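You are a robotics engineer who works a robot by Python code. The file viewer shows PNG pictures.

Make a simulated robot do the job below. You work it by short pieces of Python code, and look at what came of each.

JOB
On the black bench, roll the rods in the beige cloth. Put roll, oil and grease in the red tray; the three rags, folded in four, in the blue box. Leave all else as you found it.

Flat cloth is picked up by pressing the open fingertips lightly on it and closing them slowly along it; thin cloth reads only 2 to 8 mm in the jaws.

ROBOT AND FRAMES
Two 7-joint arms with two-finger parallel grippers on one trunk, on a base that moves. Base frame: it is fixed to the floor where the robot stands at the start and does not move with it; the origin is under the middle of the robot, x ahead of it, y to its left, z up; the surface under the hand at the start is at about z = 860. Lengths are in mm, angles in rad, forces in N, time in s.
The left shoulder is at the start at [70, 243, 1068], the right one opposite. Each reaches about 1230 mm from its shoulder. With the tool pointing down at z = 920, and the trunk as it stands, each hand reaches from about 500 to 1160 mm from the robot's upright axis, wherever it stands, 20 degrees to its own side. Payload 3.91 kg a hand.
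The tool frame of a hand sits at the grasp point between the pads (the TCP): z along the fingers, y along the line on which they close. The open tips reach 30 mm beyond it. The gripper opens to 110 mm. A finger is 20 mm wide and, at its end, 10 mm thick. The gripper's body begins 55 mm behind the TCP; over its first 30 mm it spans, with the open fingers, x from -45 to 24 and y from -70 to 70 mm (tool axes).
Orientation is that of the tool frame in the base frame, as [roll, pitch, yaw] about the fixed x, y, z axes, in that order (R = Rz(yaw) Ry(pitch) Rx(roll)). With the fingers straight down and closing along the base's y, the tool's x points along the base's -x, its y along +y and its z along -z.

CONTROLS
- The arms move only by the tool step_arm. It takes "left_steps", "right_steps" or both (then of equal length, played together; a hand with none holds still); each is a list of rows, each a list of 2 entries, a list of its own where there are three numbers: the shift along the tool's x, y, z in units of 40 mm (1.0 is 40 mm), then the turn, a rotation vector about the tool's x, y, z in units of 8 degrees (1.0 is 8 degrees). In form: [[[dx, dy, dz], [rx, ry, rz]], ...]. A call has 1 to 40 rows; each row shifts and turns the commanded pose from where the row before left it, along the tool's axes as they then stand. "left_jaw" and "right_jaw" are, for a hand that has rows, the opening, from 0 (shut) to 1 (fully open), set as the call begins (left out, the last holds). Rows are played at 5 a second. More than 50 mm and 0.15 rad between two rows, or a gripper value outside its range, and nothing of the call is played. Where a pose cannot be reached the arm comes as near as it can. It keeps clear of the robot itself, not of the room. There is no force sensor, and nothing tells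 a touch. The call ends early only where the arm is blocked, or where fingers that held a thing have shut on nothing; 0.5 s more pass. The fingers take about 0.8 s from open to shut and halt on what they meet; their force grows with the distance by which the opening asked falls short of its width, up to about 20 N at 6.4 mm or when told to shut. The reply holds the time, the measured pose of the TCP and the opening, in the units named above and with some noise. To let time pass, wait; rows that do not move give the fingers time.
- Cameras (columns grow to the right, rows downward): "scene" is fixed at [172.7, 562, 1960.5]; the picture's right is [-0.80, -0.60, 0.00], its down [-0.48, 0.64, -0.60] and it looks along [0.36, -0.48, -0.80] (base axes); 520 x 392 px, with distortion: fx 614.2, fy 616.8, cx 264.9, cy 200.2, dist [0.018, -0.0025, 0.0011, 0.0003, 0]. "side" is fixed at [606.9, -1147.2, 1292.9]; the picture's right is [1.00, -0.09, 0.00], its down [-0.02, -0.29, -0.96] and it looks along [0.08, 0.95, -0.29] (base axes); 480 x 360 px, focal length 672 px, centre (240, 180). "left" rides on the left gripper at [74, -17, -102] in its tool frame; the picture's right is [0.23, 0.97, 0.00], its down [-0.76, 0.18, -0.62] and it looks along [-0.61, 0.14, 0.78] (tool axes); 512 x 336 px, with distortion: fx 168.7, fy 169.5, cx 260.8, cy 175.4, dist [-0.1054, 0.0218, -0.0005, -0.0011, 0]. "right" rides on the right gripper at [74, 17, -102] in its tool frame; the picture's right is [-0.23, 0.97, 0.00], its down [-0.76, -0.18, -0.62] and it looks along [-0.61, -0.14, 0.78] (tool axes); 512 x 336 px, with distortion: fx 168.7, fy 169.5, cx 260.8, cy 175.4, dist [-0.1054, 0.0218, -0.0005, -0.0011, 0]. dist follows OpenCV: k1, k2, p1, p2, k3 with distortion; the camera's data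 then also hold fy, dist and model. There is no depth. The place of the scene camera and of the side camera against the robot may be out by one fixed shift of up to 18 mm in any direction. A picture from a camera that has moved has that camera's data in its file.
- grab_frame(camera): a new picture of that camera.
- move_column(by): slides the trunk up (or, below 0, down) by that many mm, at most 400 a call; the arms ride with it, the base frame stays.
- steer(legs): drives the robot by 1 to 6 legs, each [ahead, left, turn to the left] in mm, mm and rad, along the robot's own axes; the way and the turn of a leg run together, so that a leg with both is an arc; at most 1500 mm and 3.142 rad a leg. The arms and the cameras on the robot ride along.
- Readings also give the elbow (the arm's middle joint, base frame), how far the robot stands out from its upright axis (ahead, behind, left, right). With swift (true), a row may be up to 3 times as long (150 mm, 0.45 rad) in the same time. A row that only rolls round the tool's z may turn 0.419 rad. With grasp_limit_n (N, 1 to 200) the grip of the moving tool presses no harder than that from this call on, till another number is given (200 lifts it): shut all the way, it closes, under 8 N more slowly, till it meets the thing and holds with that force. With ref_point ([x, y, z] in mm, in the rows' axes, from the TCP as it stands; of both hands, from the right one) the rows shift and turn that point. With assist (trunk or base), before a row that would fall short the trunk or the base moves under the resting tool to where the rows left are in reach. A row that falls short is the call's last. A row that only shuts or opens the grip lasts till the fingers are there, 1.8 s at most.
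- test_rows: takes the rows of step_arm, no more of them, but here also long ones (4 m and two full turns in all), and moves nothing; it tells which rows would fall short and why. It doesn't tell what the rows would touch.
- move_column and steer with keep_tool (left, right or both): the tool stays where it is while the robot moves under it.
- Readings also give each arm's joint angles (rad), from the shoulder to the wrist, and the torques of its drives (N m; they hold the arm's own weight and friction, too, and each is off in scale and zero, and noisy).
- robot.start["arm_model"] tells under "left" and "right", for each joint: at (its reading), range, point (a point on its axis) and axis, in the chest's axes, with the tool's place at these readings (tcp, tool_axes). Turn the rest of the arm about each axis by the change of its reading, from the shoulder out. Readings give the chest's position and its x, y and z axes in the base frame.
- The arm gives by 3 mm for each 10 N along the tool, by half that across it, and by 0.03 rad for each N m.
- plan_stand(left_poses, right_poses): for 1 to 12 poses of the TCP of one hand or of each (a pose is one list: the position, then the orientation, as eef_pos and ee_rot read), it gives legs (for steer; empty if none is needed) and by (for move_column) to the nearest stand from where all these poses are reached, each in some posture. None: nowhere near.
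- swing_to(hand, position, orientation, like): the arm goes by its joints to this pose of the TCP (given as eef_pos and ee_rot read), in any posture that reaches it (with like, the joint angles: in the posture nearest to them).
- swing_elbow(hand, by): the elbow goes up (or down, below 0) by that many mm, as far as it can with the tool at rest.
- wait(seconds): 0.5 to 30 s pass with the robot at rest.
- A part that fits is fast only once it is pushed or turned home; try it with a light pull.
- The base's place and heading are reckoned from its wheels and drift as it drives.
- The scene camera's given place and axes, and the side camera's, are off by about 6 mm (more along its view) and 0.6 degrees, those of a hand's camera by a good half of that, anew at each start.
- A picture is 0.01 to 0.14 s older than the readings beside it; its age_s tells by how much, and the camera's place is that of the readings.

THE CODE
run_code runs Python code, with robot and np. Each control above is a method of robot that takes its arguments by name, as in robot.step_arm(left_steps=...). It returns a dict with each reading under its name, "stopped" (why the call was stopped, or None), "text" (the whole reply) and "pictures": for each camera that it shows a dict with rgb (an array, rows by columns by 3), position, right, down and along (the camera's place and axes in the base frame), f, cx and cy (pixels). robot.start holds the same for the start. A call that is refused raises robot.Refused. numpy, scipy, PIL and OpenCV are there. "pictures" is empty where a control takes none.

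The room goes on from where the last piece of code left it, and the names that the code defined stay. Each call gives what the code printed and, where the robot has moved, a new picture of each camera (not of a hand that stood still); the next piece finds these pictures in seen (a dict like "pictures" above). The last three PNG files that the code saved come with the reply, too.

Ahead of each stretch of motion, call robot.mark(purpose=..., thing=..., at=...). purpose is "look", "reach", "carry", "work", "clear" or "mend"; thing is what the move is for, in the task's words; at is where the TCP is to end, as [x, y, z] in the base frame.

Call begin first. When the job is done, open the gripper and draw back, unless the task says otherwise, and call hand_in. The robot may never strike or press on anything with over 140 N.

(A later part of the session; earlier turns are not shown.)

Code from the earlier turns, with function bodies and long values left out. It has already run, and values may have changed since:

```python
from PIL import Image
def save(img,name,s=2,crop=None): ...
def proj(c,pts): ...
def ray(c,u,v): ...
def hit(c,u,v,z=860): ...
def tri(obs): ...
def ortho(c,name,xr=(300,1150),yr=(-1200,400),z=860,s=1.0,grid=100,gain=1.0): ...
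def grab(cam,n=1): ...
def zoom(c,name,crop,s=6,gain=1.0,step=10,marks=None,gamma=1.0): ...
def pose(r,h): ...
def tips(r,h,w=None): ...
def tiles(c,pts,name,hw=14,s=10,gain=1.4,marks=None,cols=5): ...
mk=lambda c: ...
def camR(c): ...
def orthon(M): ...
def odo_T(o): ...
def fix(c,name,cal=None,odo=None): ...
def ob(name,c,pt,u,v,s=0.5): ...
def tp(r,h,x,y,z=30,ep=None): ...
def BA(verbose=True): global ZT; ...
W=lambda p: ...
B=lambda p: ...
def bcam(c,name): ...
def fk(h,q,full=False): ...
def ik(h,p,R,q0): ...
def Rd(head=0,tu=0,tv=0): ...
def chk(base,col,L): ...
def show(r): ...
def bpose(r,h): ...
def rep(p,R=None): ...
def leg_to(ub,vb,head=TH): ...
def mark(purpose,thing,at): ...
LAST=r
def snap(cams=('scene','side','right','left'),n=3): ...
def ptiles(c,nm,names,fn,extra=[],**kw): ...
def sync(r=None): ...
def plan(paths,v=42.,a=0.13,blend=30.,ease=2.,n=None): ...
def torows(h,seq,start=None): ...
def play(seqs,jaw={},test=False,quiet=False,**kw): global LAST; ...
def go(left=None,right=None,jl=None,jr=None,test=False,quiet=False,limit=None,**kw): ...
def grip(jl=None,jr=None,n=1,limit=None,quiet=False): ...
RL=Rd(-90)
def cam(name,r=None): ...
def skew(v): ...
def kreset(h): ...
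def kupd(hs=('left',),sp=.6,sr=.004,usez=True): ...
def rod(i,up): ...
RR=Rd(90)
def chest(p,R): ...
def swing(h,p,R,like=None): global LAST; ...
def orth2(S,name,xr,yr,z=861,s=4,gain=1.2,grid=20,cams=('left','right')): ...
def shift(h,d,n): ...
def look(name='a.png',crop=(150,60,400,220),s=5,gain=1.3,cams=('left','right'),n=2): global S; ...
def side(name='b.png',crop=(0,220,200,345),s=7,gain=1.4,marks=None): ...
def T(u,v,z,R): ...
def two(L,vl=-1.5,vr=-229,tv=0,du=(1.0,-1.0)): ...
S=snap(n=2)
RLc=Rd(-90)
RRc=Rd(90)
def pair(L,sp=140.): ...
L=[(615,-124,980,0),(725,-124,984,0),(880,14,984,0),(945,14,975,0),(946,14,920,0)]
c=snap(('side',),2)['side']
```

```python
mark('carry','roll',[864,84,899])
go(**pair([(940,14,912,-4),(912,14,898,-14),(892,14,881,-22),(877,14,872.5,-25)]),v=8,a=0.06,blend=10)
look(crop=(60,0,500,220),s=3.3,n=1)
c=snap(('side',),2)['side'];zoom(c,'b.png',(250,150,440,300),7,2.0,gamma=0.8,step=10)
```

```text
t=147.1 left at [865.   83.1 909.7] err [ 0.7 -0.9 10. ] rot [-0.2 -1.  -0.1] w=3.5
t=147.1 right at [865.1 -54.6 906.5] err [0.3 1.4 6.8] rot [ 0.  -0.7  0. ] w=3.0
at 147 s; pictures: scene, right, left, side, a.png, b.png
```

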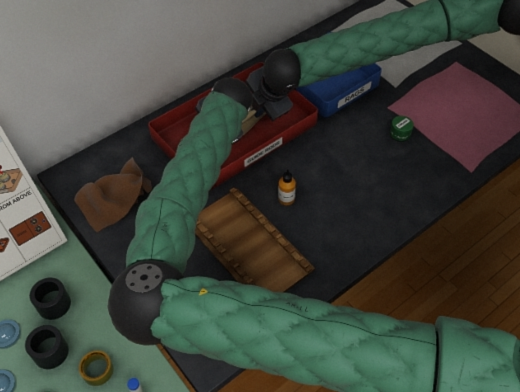

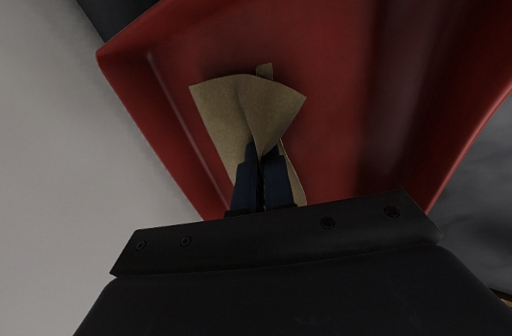

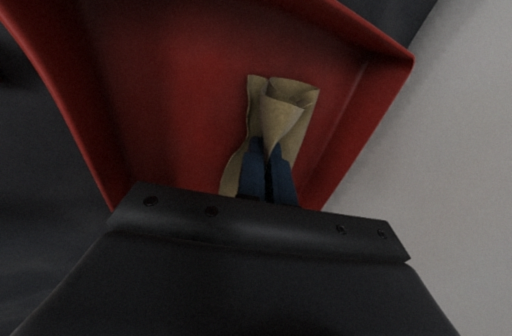

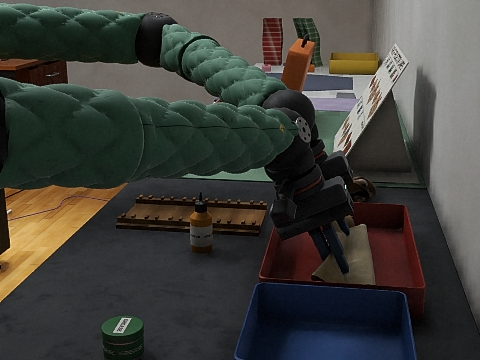

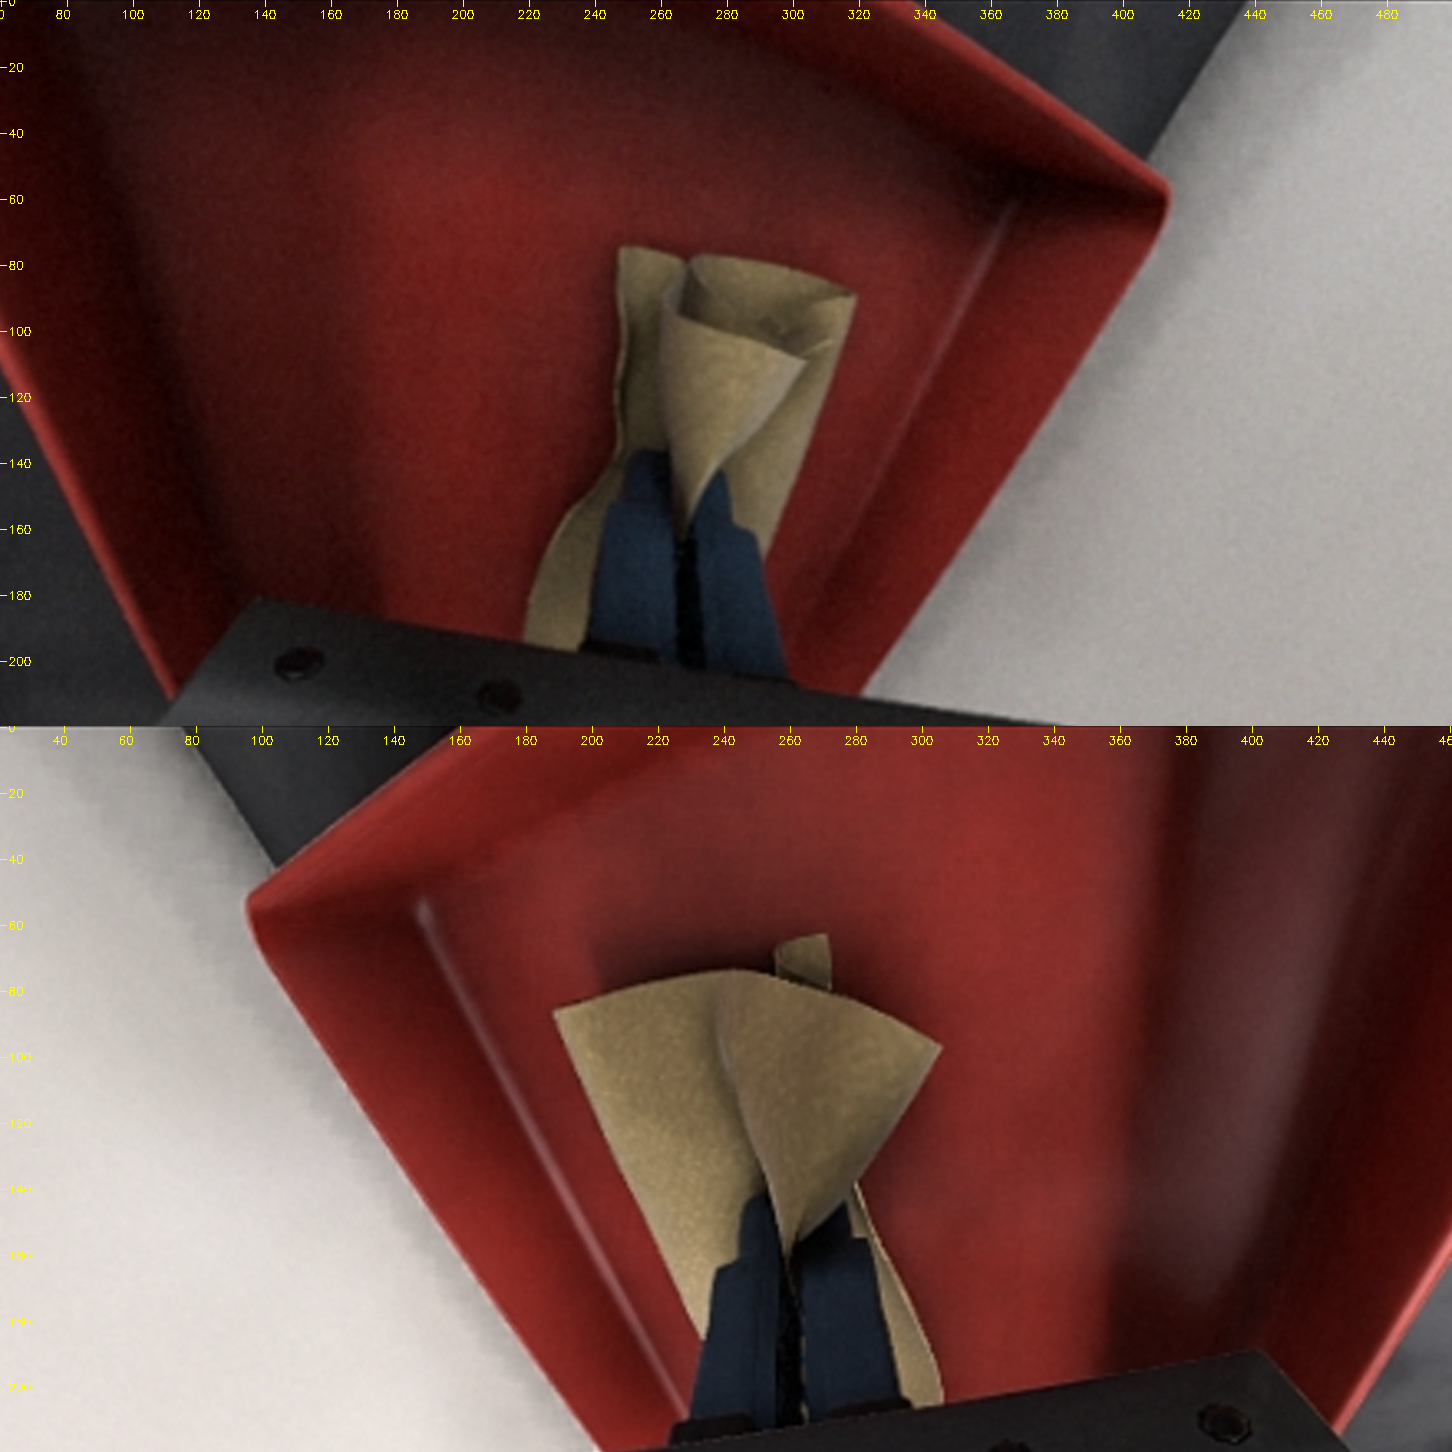

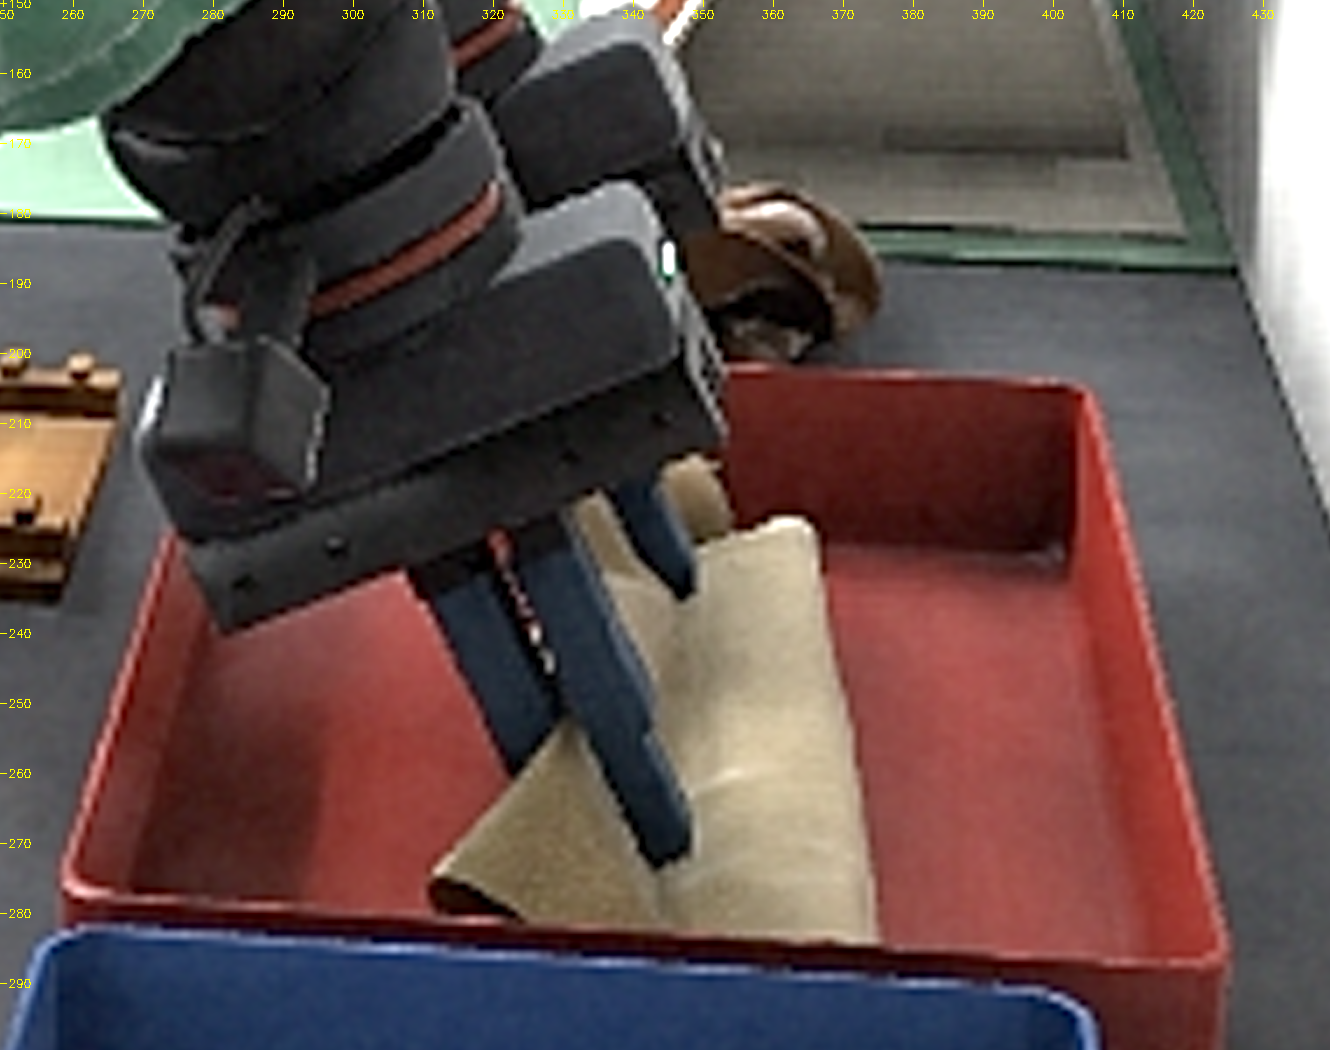

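```python
mark('mend','roll',[850,84,922])
go(**pair([(875,14,888,-22),(850,14,894,-5),(850,14,892,0)]),v=8,a=0.08,blend=8)
grip(jl=22,jr=22,n=3)
look(crop=(60,0,500,220),s=3.3,n=1)
c=snap(('side',),2)['side'];zoom(c,'b.png',(250,150,440,300),7,2.0,gamma=0.8,step=10)
```

```text
t=149.4 left at [850.   84.3 923.5] err [-0.   0.3  1.5] rot [-0.3 -0.1 -0.1] w=3.2
t=149.4 right at [850.9 -55.1 923.2] err [0.4 0.9 1.2] rot [-0.1 -0.1  0.1] w=3.0
t=151.2 left at [849.9  83.6 922.8] err [-0.1 -0.4  0.8] rot [-0.3 -0.1 -0.1] w=22.2
t=151.2 right at [851.2 -56.6 922.3] err [ 0.7 -0.6  0.3] rot [-0.1 -0.1 -0.3] w=22.0
at 151 s; pictures: scene, right, left, side, a.png, b.png
```

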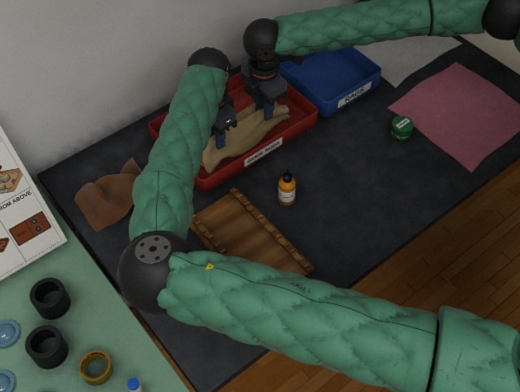

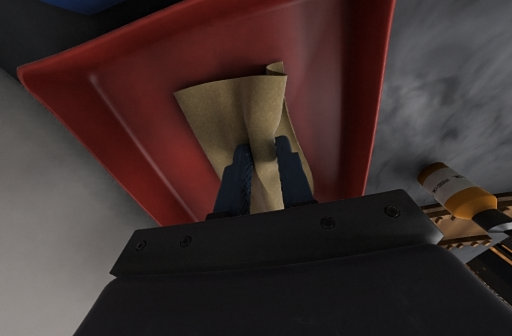

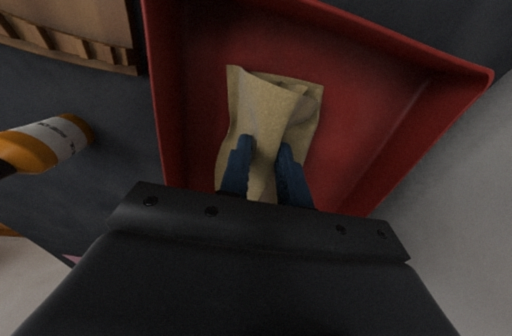

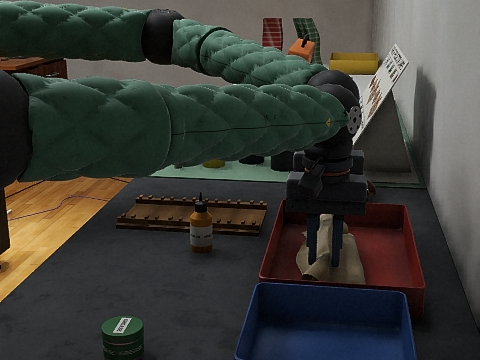

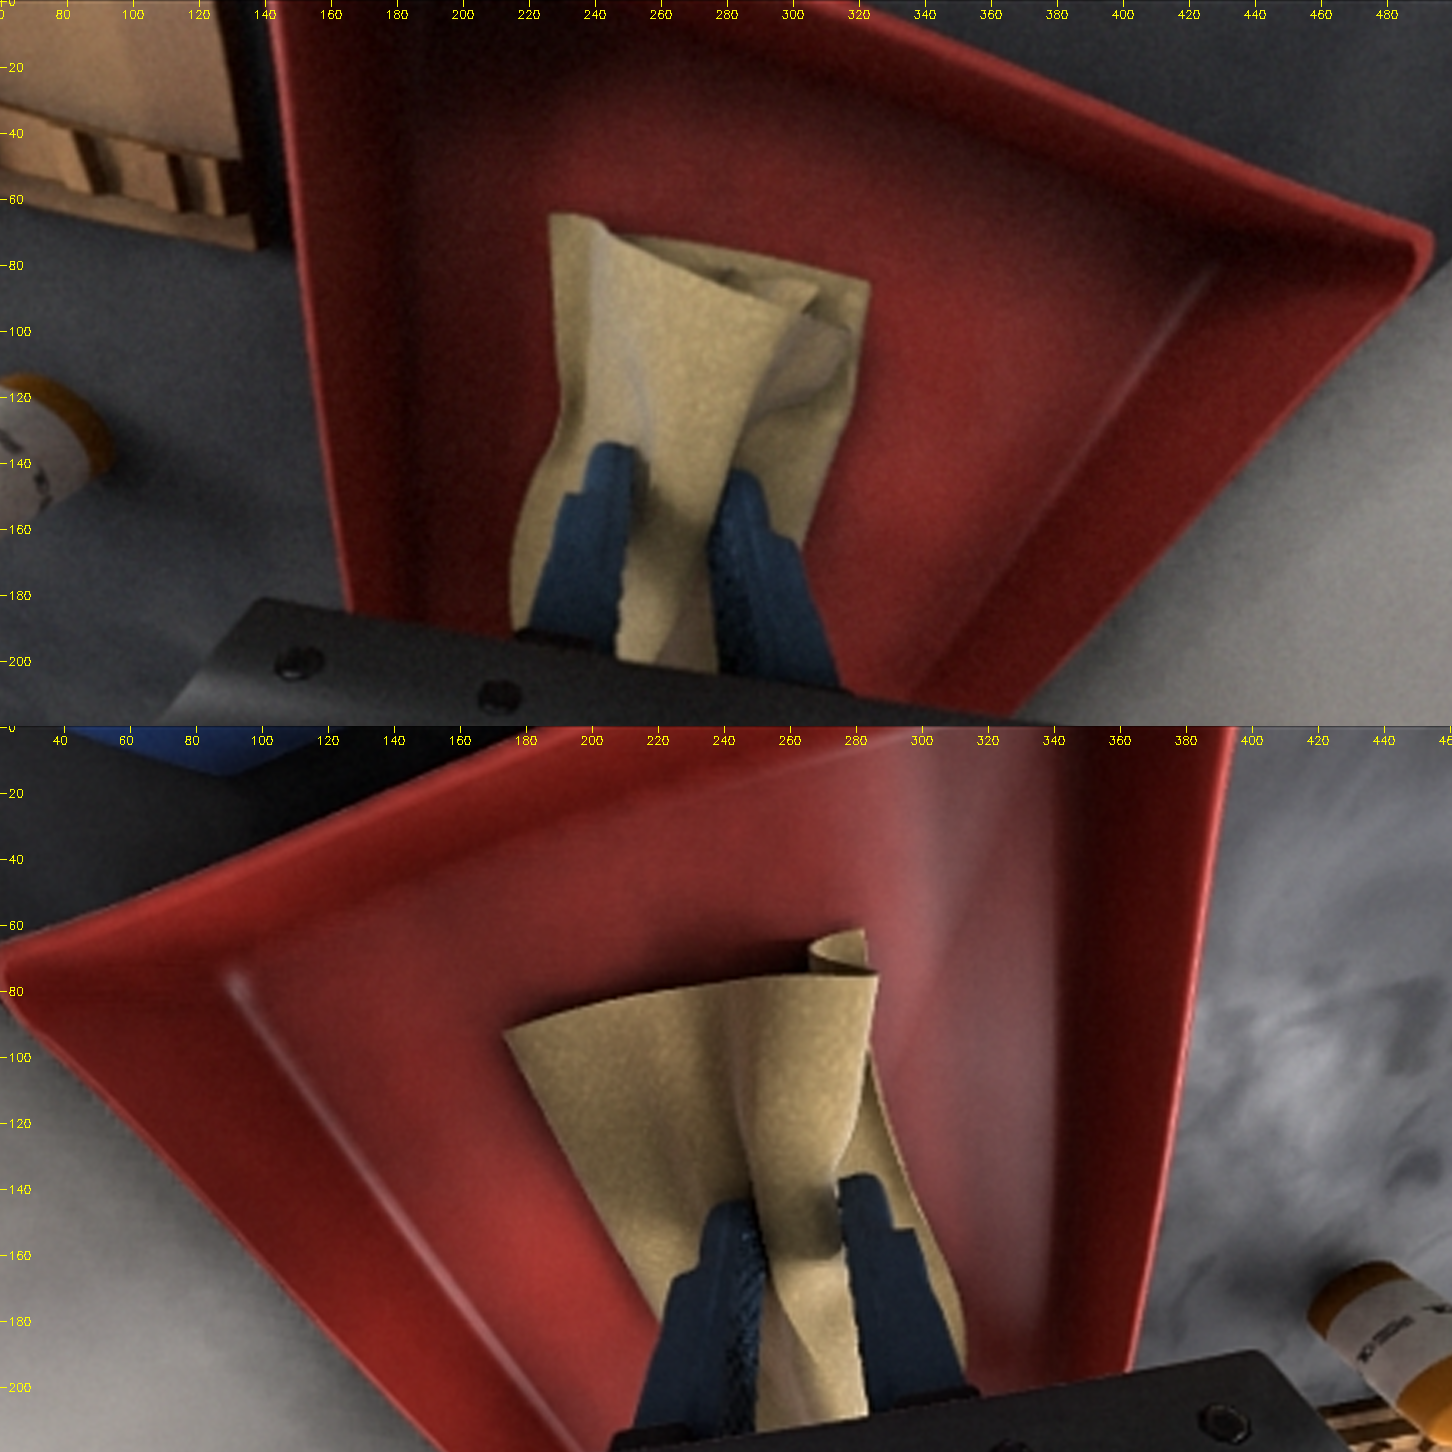

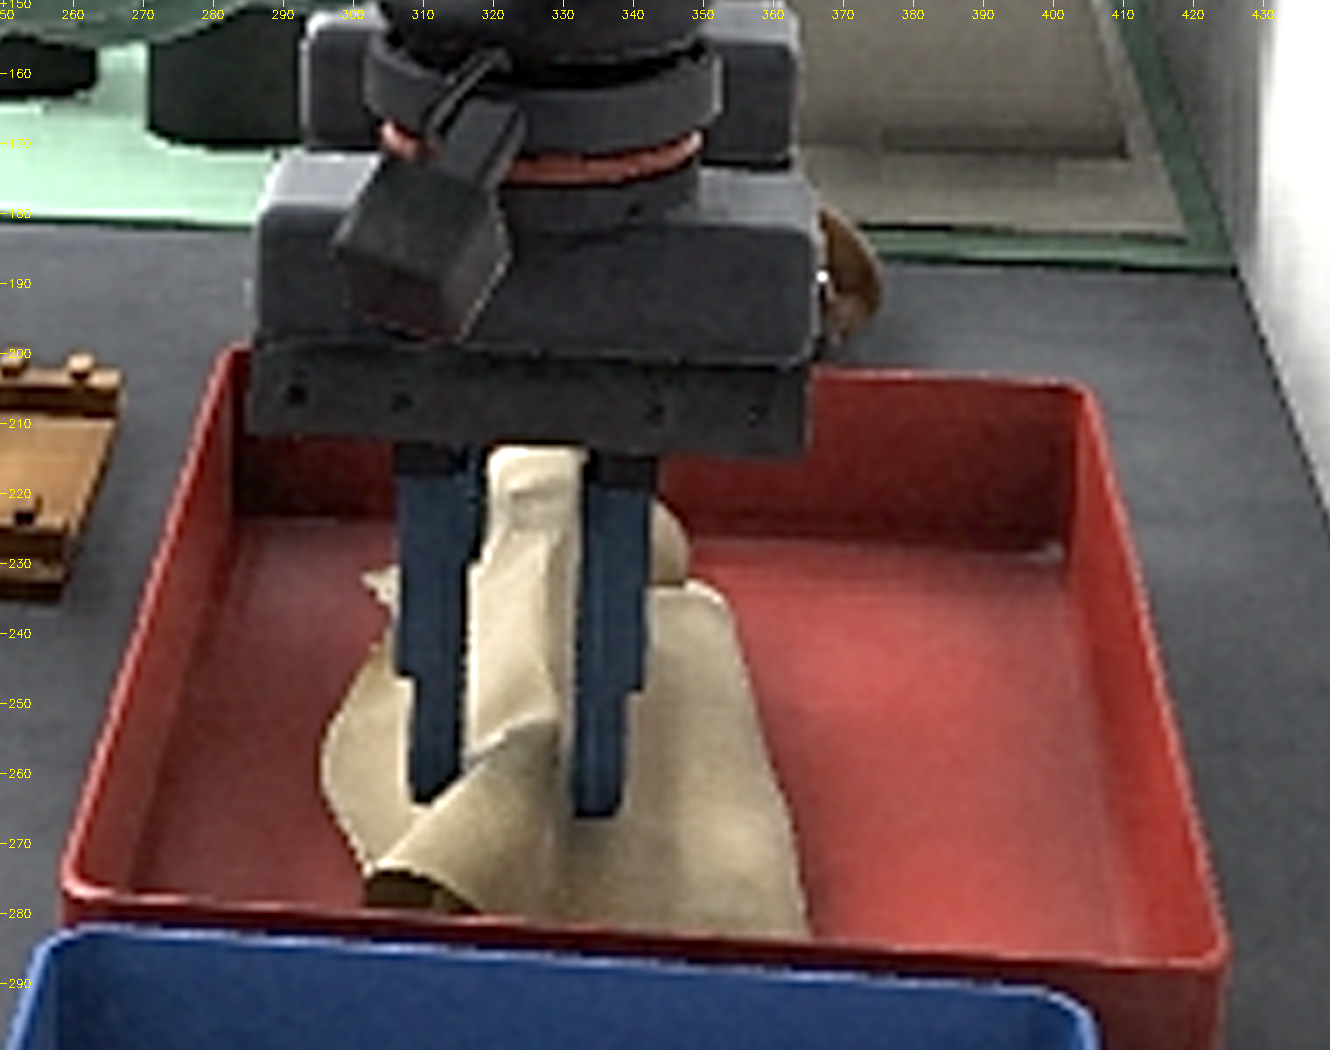

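```python
mark('mend','roll',[848,84,909])
go(**pair([(850,14,879,0)]),jl=30,jr=30,v=7)
go(**pair([(847,14,878,0)]),jl=62,jr=62,n=2)
look(crop=(60,0,500,220),s=3.3,n=1)
c=snap(('side',),2)['side'];zoom(c,'b.png',(250,150,440,300),7,2.0,gamma=0.8,step=10)
orth2(S,'c.png',(760,990),(-160,190),z=872,s=3,gain=1.6)
```

```text
t=152.7 left at [849.2  83.8 909.8] err [-0.8 -0.2  0.8] rot [-0.  -0.3 -0.1] w=30.2
t=152.7 right at [851.4 -56.8 909.6] err [ 0.9 -0.8  0.6] rot [-0.2  0.  -0.3] w=30.0
t=153.5 left at [847.1  84.2 909.2] err [0.1 0.2 1.2] rot [-0.1 -0.3 -0.1] w=62.2
t=153.5 right at [848.6 -56.2 908.9] err [ 1.1 -0.2  0.9] rot [-0.3  0.  -0.3] w=62.0
at 154 s; pictures: scene, right, left, side, a.png, b.png, c.png
```

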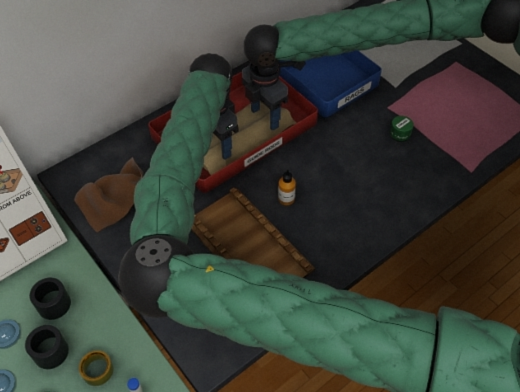

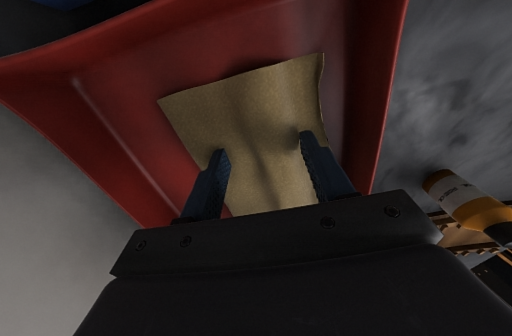

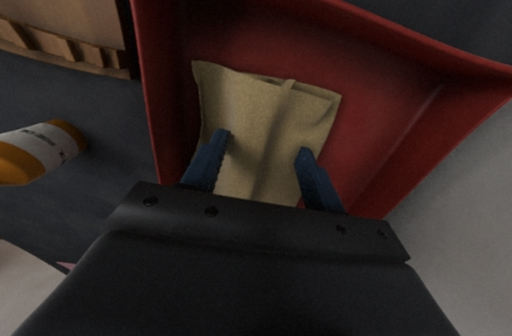

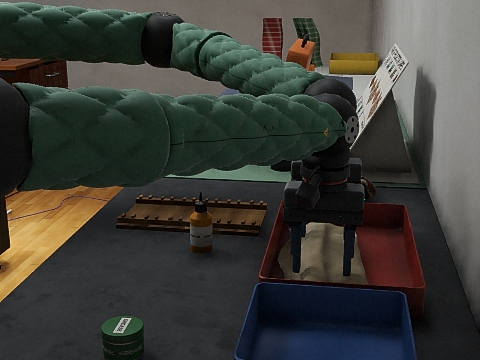

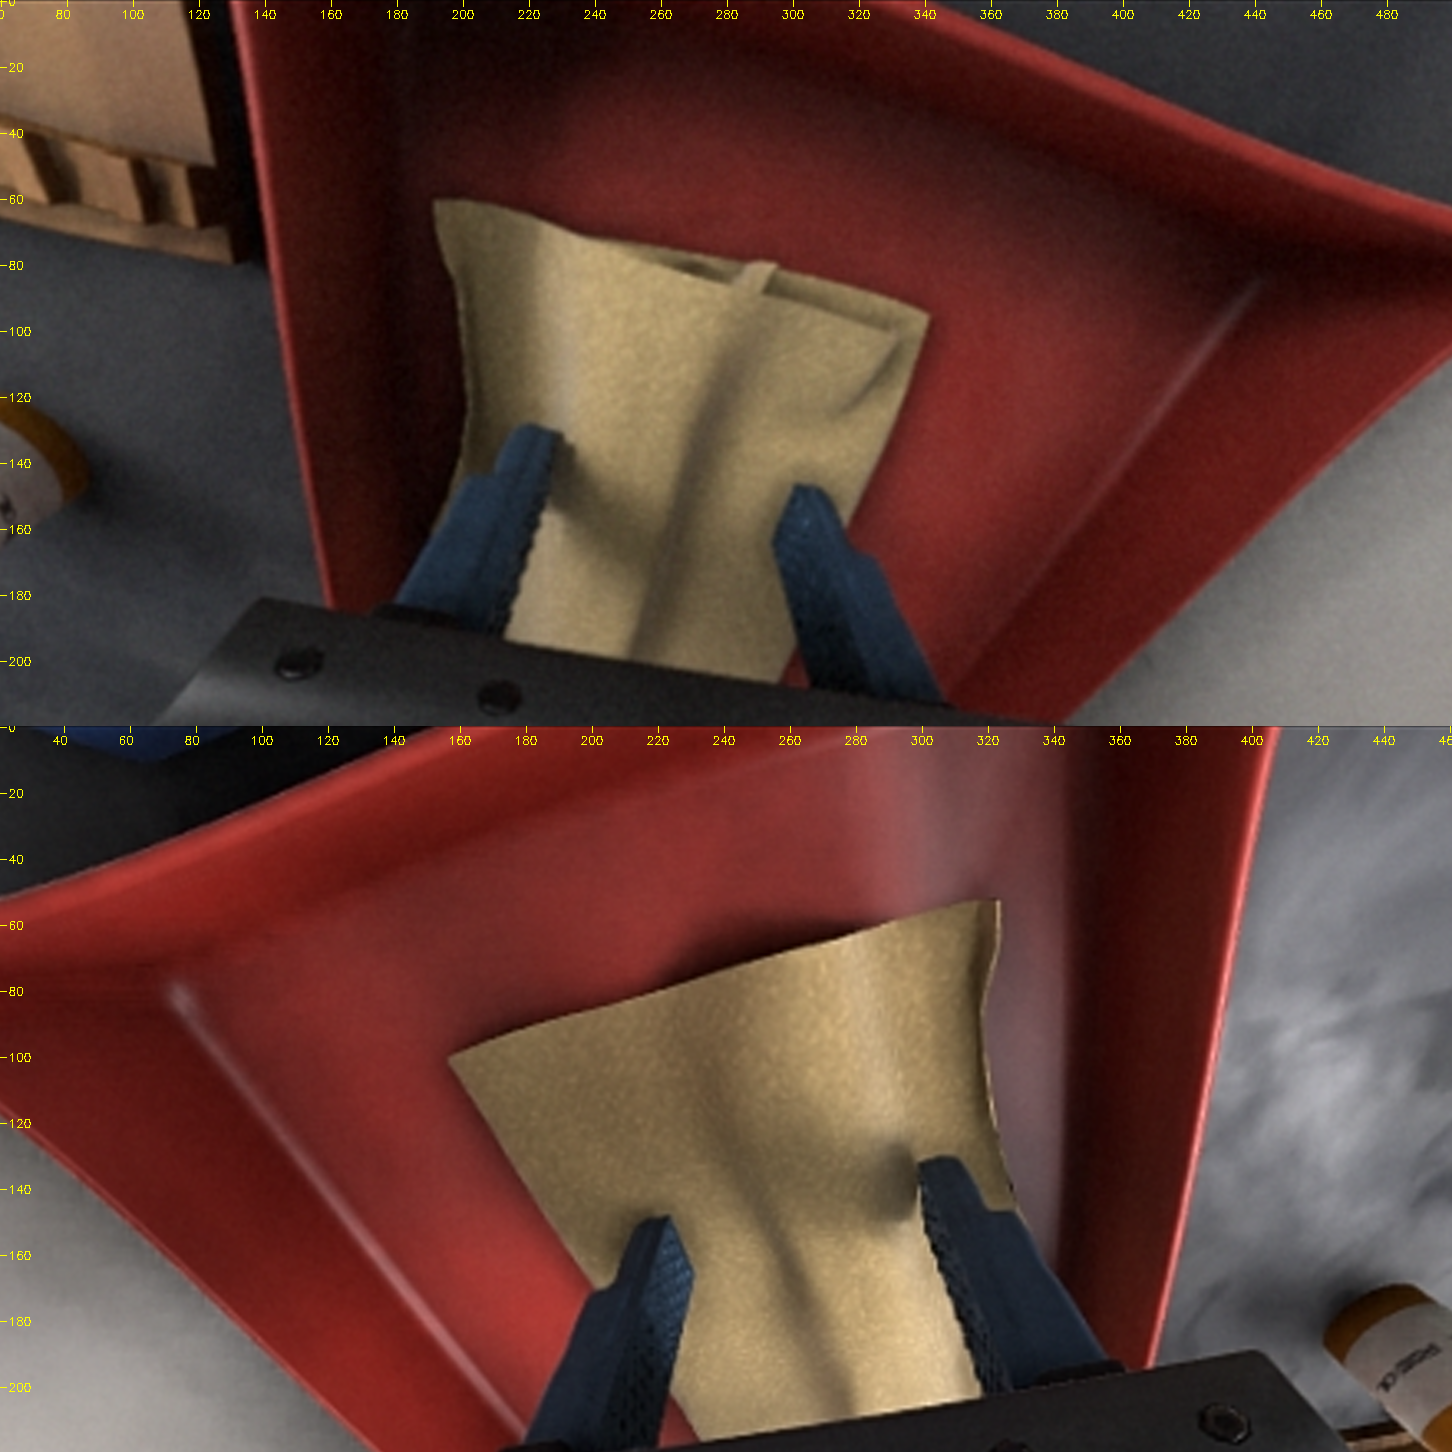

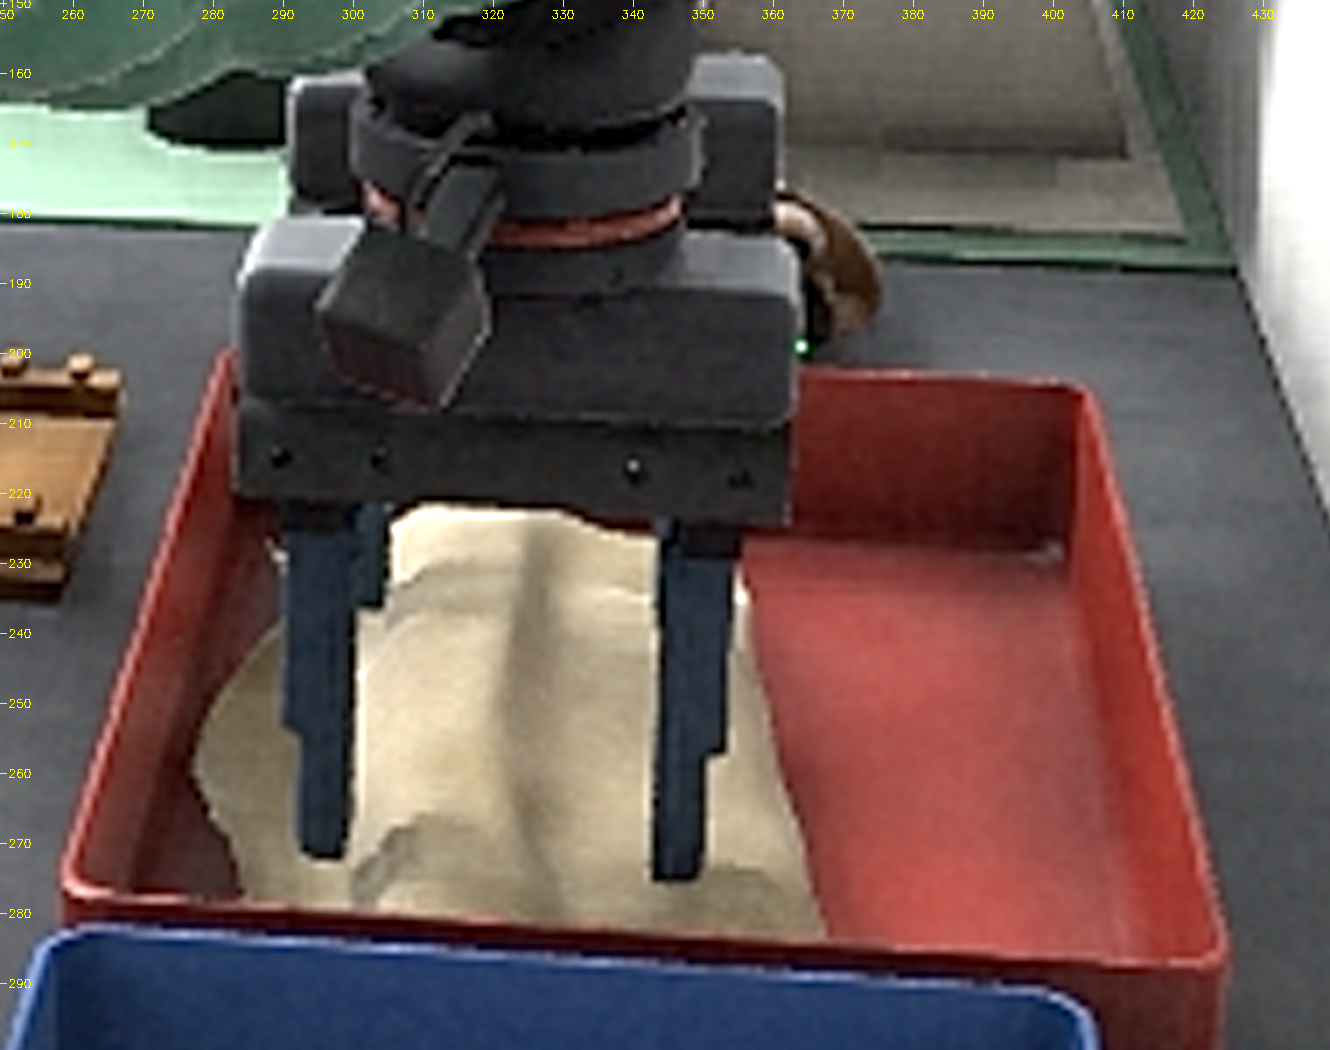

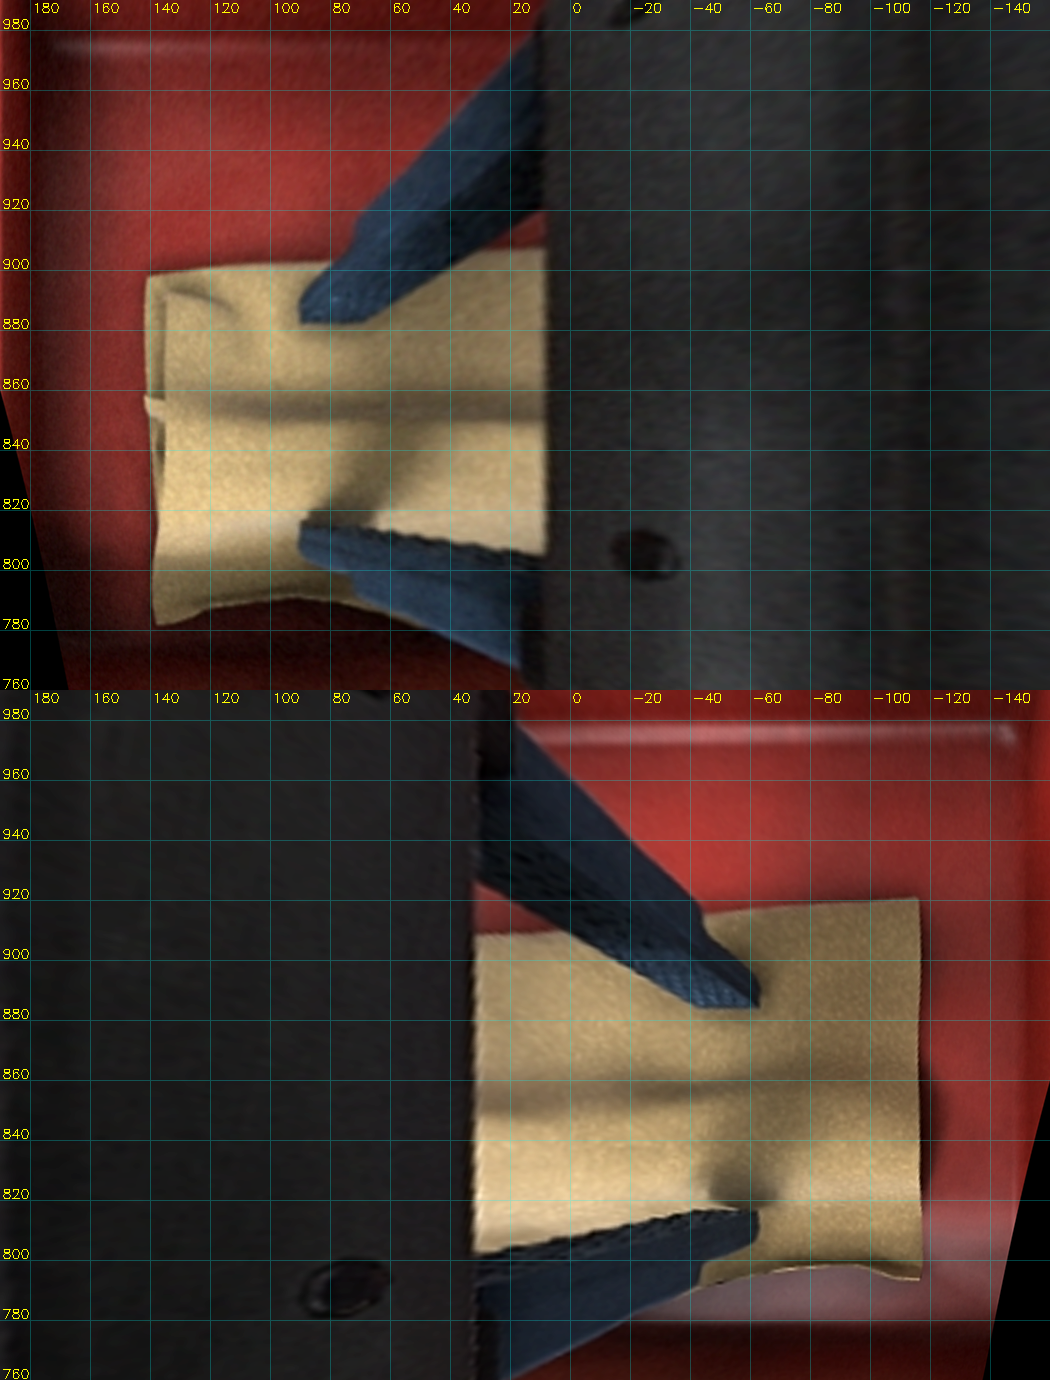

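```python
S=snap(('left','right'),6)
zoom(S['left'],'a.png',(180,50,350,150),9,2.2,gamma=0.85)
zoom(S['right'],'b.png',(150,40,335,150),8,1.8,gamma=0.85)
```

```text
at 154 s; pictures: a.png, b.png
```

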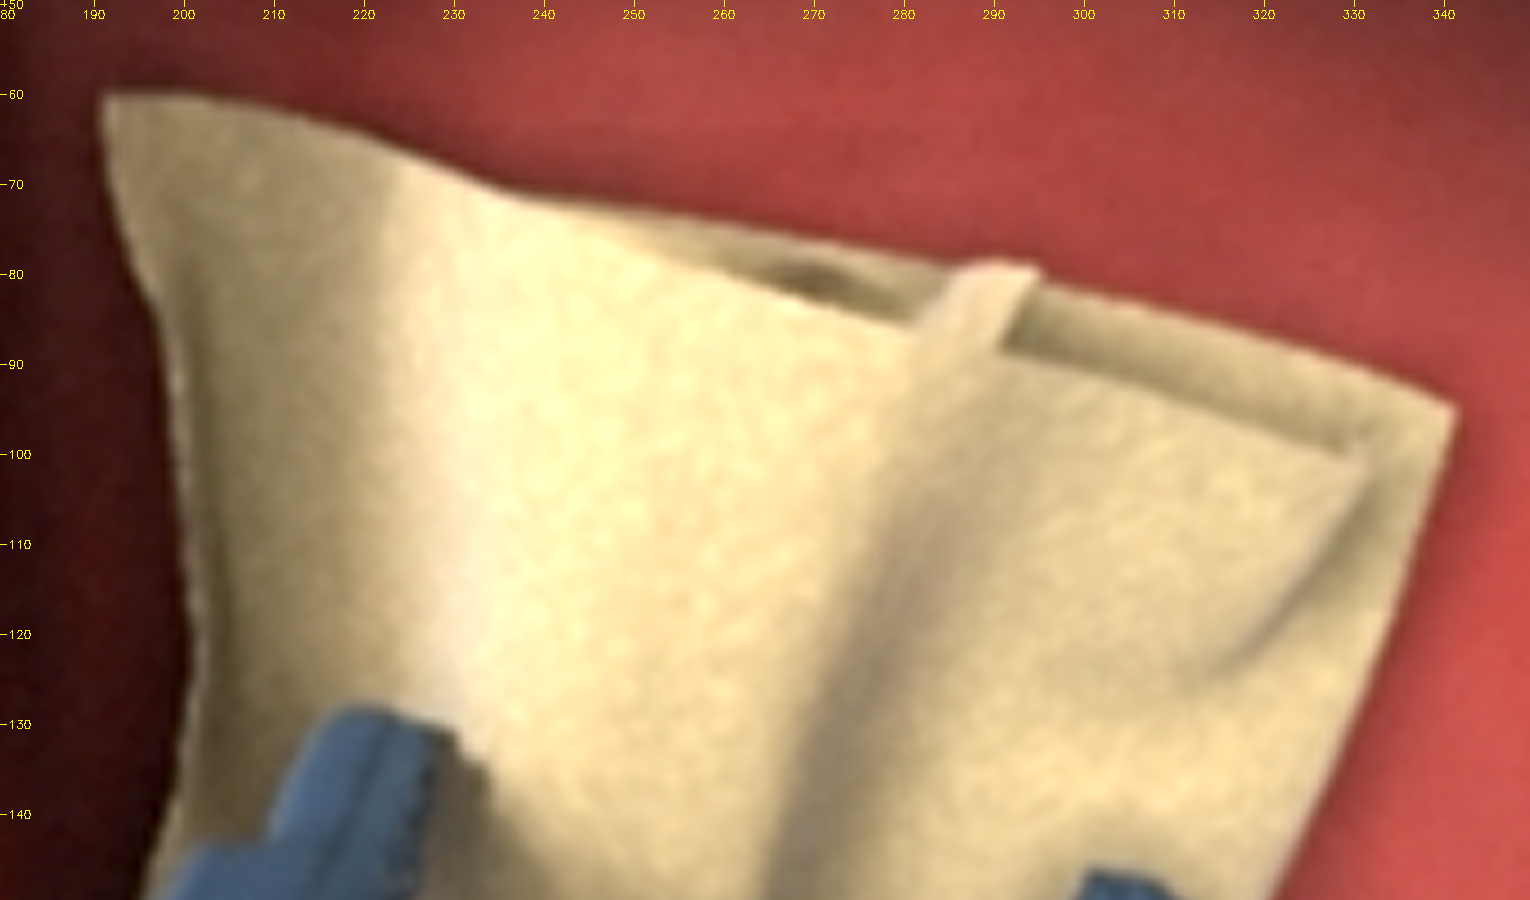

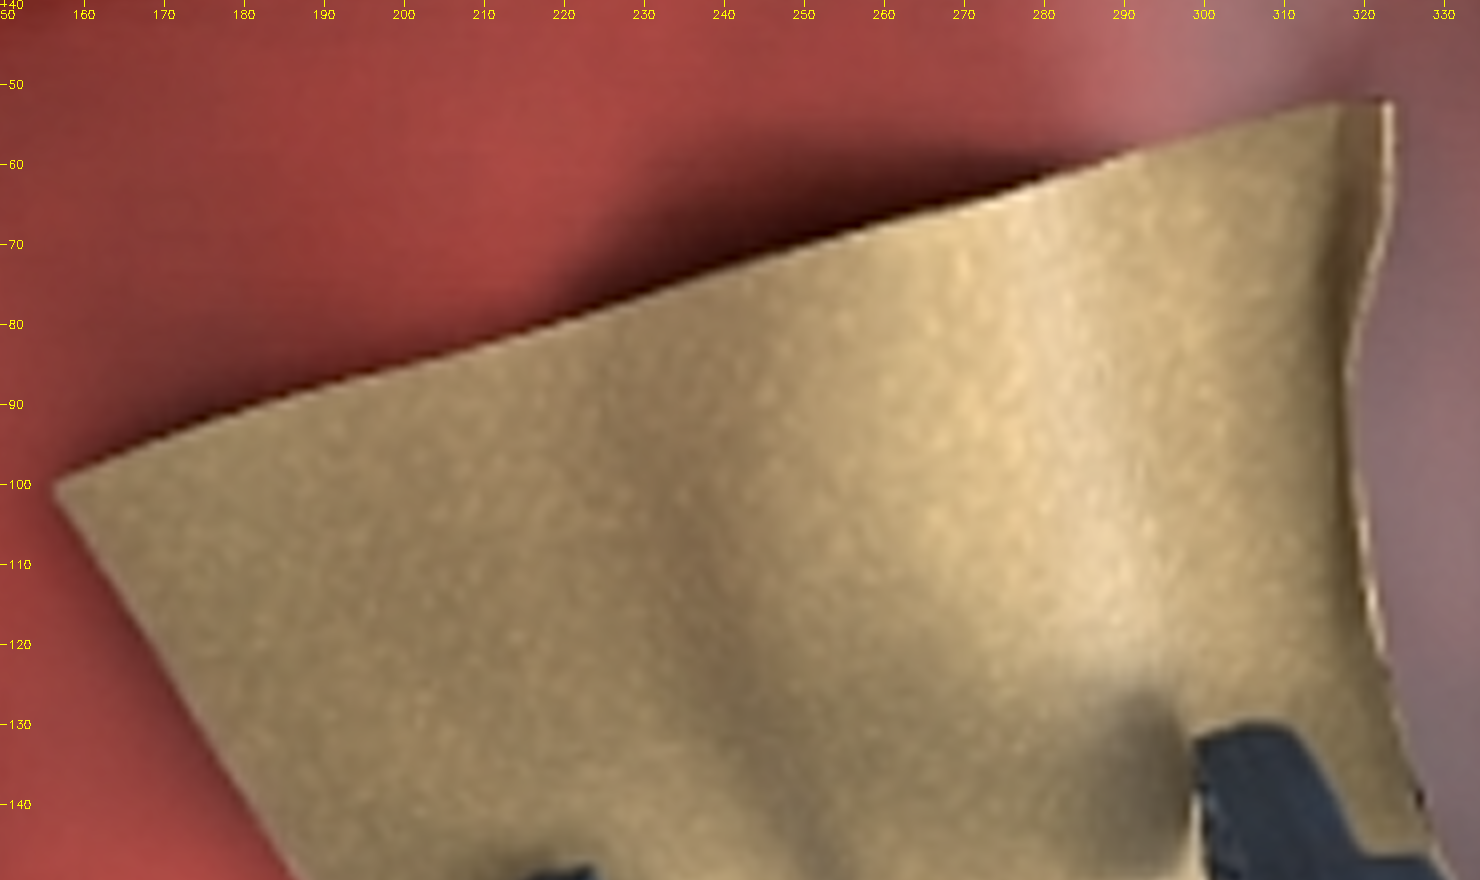

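```python
mark('mend','roll',[800,100,925])
go(left=[T(847,86,903,RL),T(799,102,903,RL)],right=[T(847,-58,903,RR),T(805,-78,903,RR)],v=20,blend=12);kupd(('left','right'))
S=snap(n=4);C={k:bcam(S[k],k) for k in S}
Image.fromarray(np.vstack([zoom(S['left'],None,(170,40,420,200),6,2.0,gamma=.9),zoom(S['right'],None,(100,40,350,200),6,1.6,gamma=.9)])).save('a.png')
zoom(S['side'],'b.png',(250,190,400,295),9,1.6,gamma=0.9,step=10)
zoom(S['scene'],'c.png',(170,70,330,200),8,1.6)
```

```text
t=155.2 left at [799.5 100.9 934.7] err [ 0.5 -1.1  1.7] rot [-0.2 -0.5  0.1] w=61.2
t=155.2 right at [806.  -78.5 933.8] err [ 1.  -0.5  0.8] rot [-0.2 -0.1 -0.4] w=62.0
at 156 s; pictures: scene, right, left, side, a.png, b.png, c.png
```

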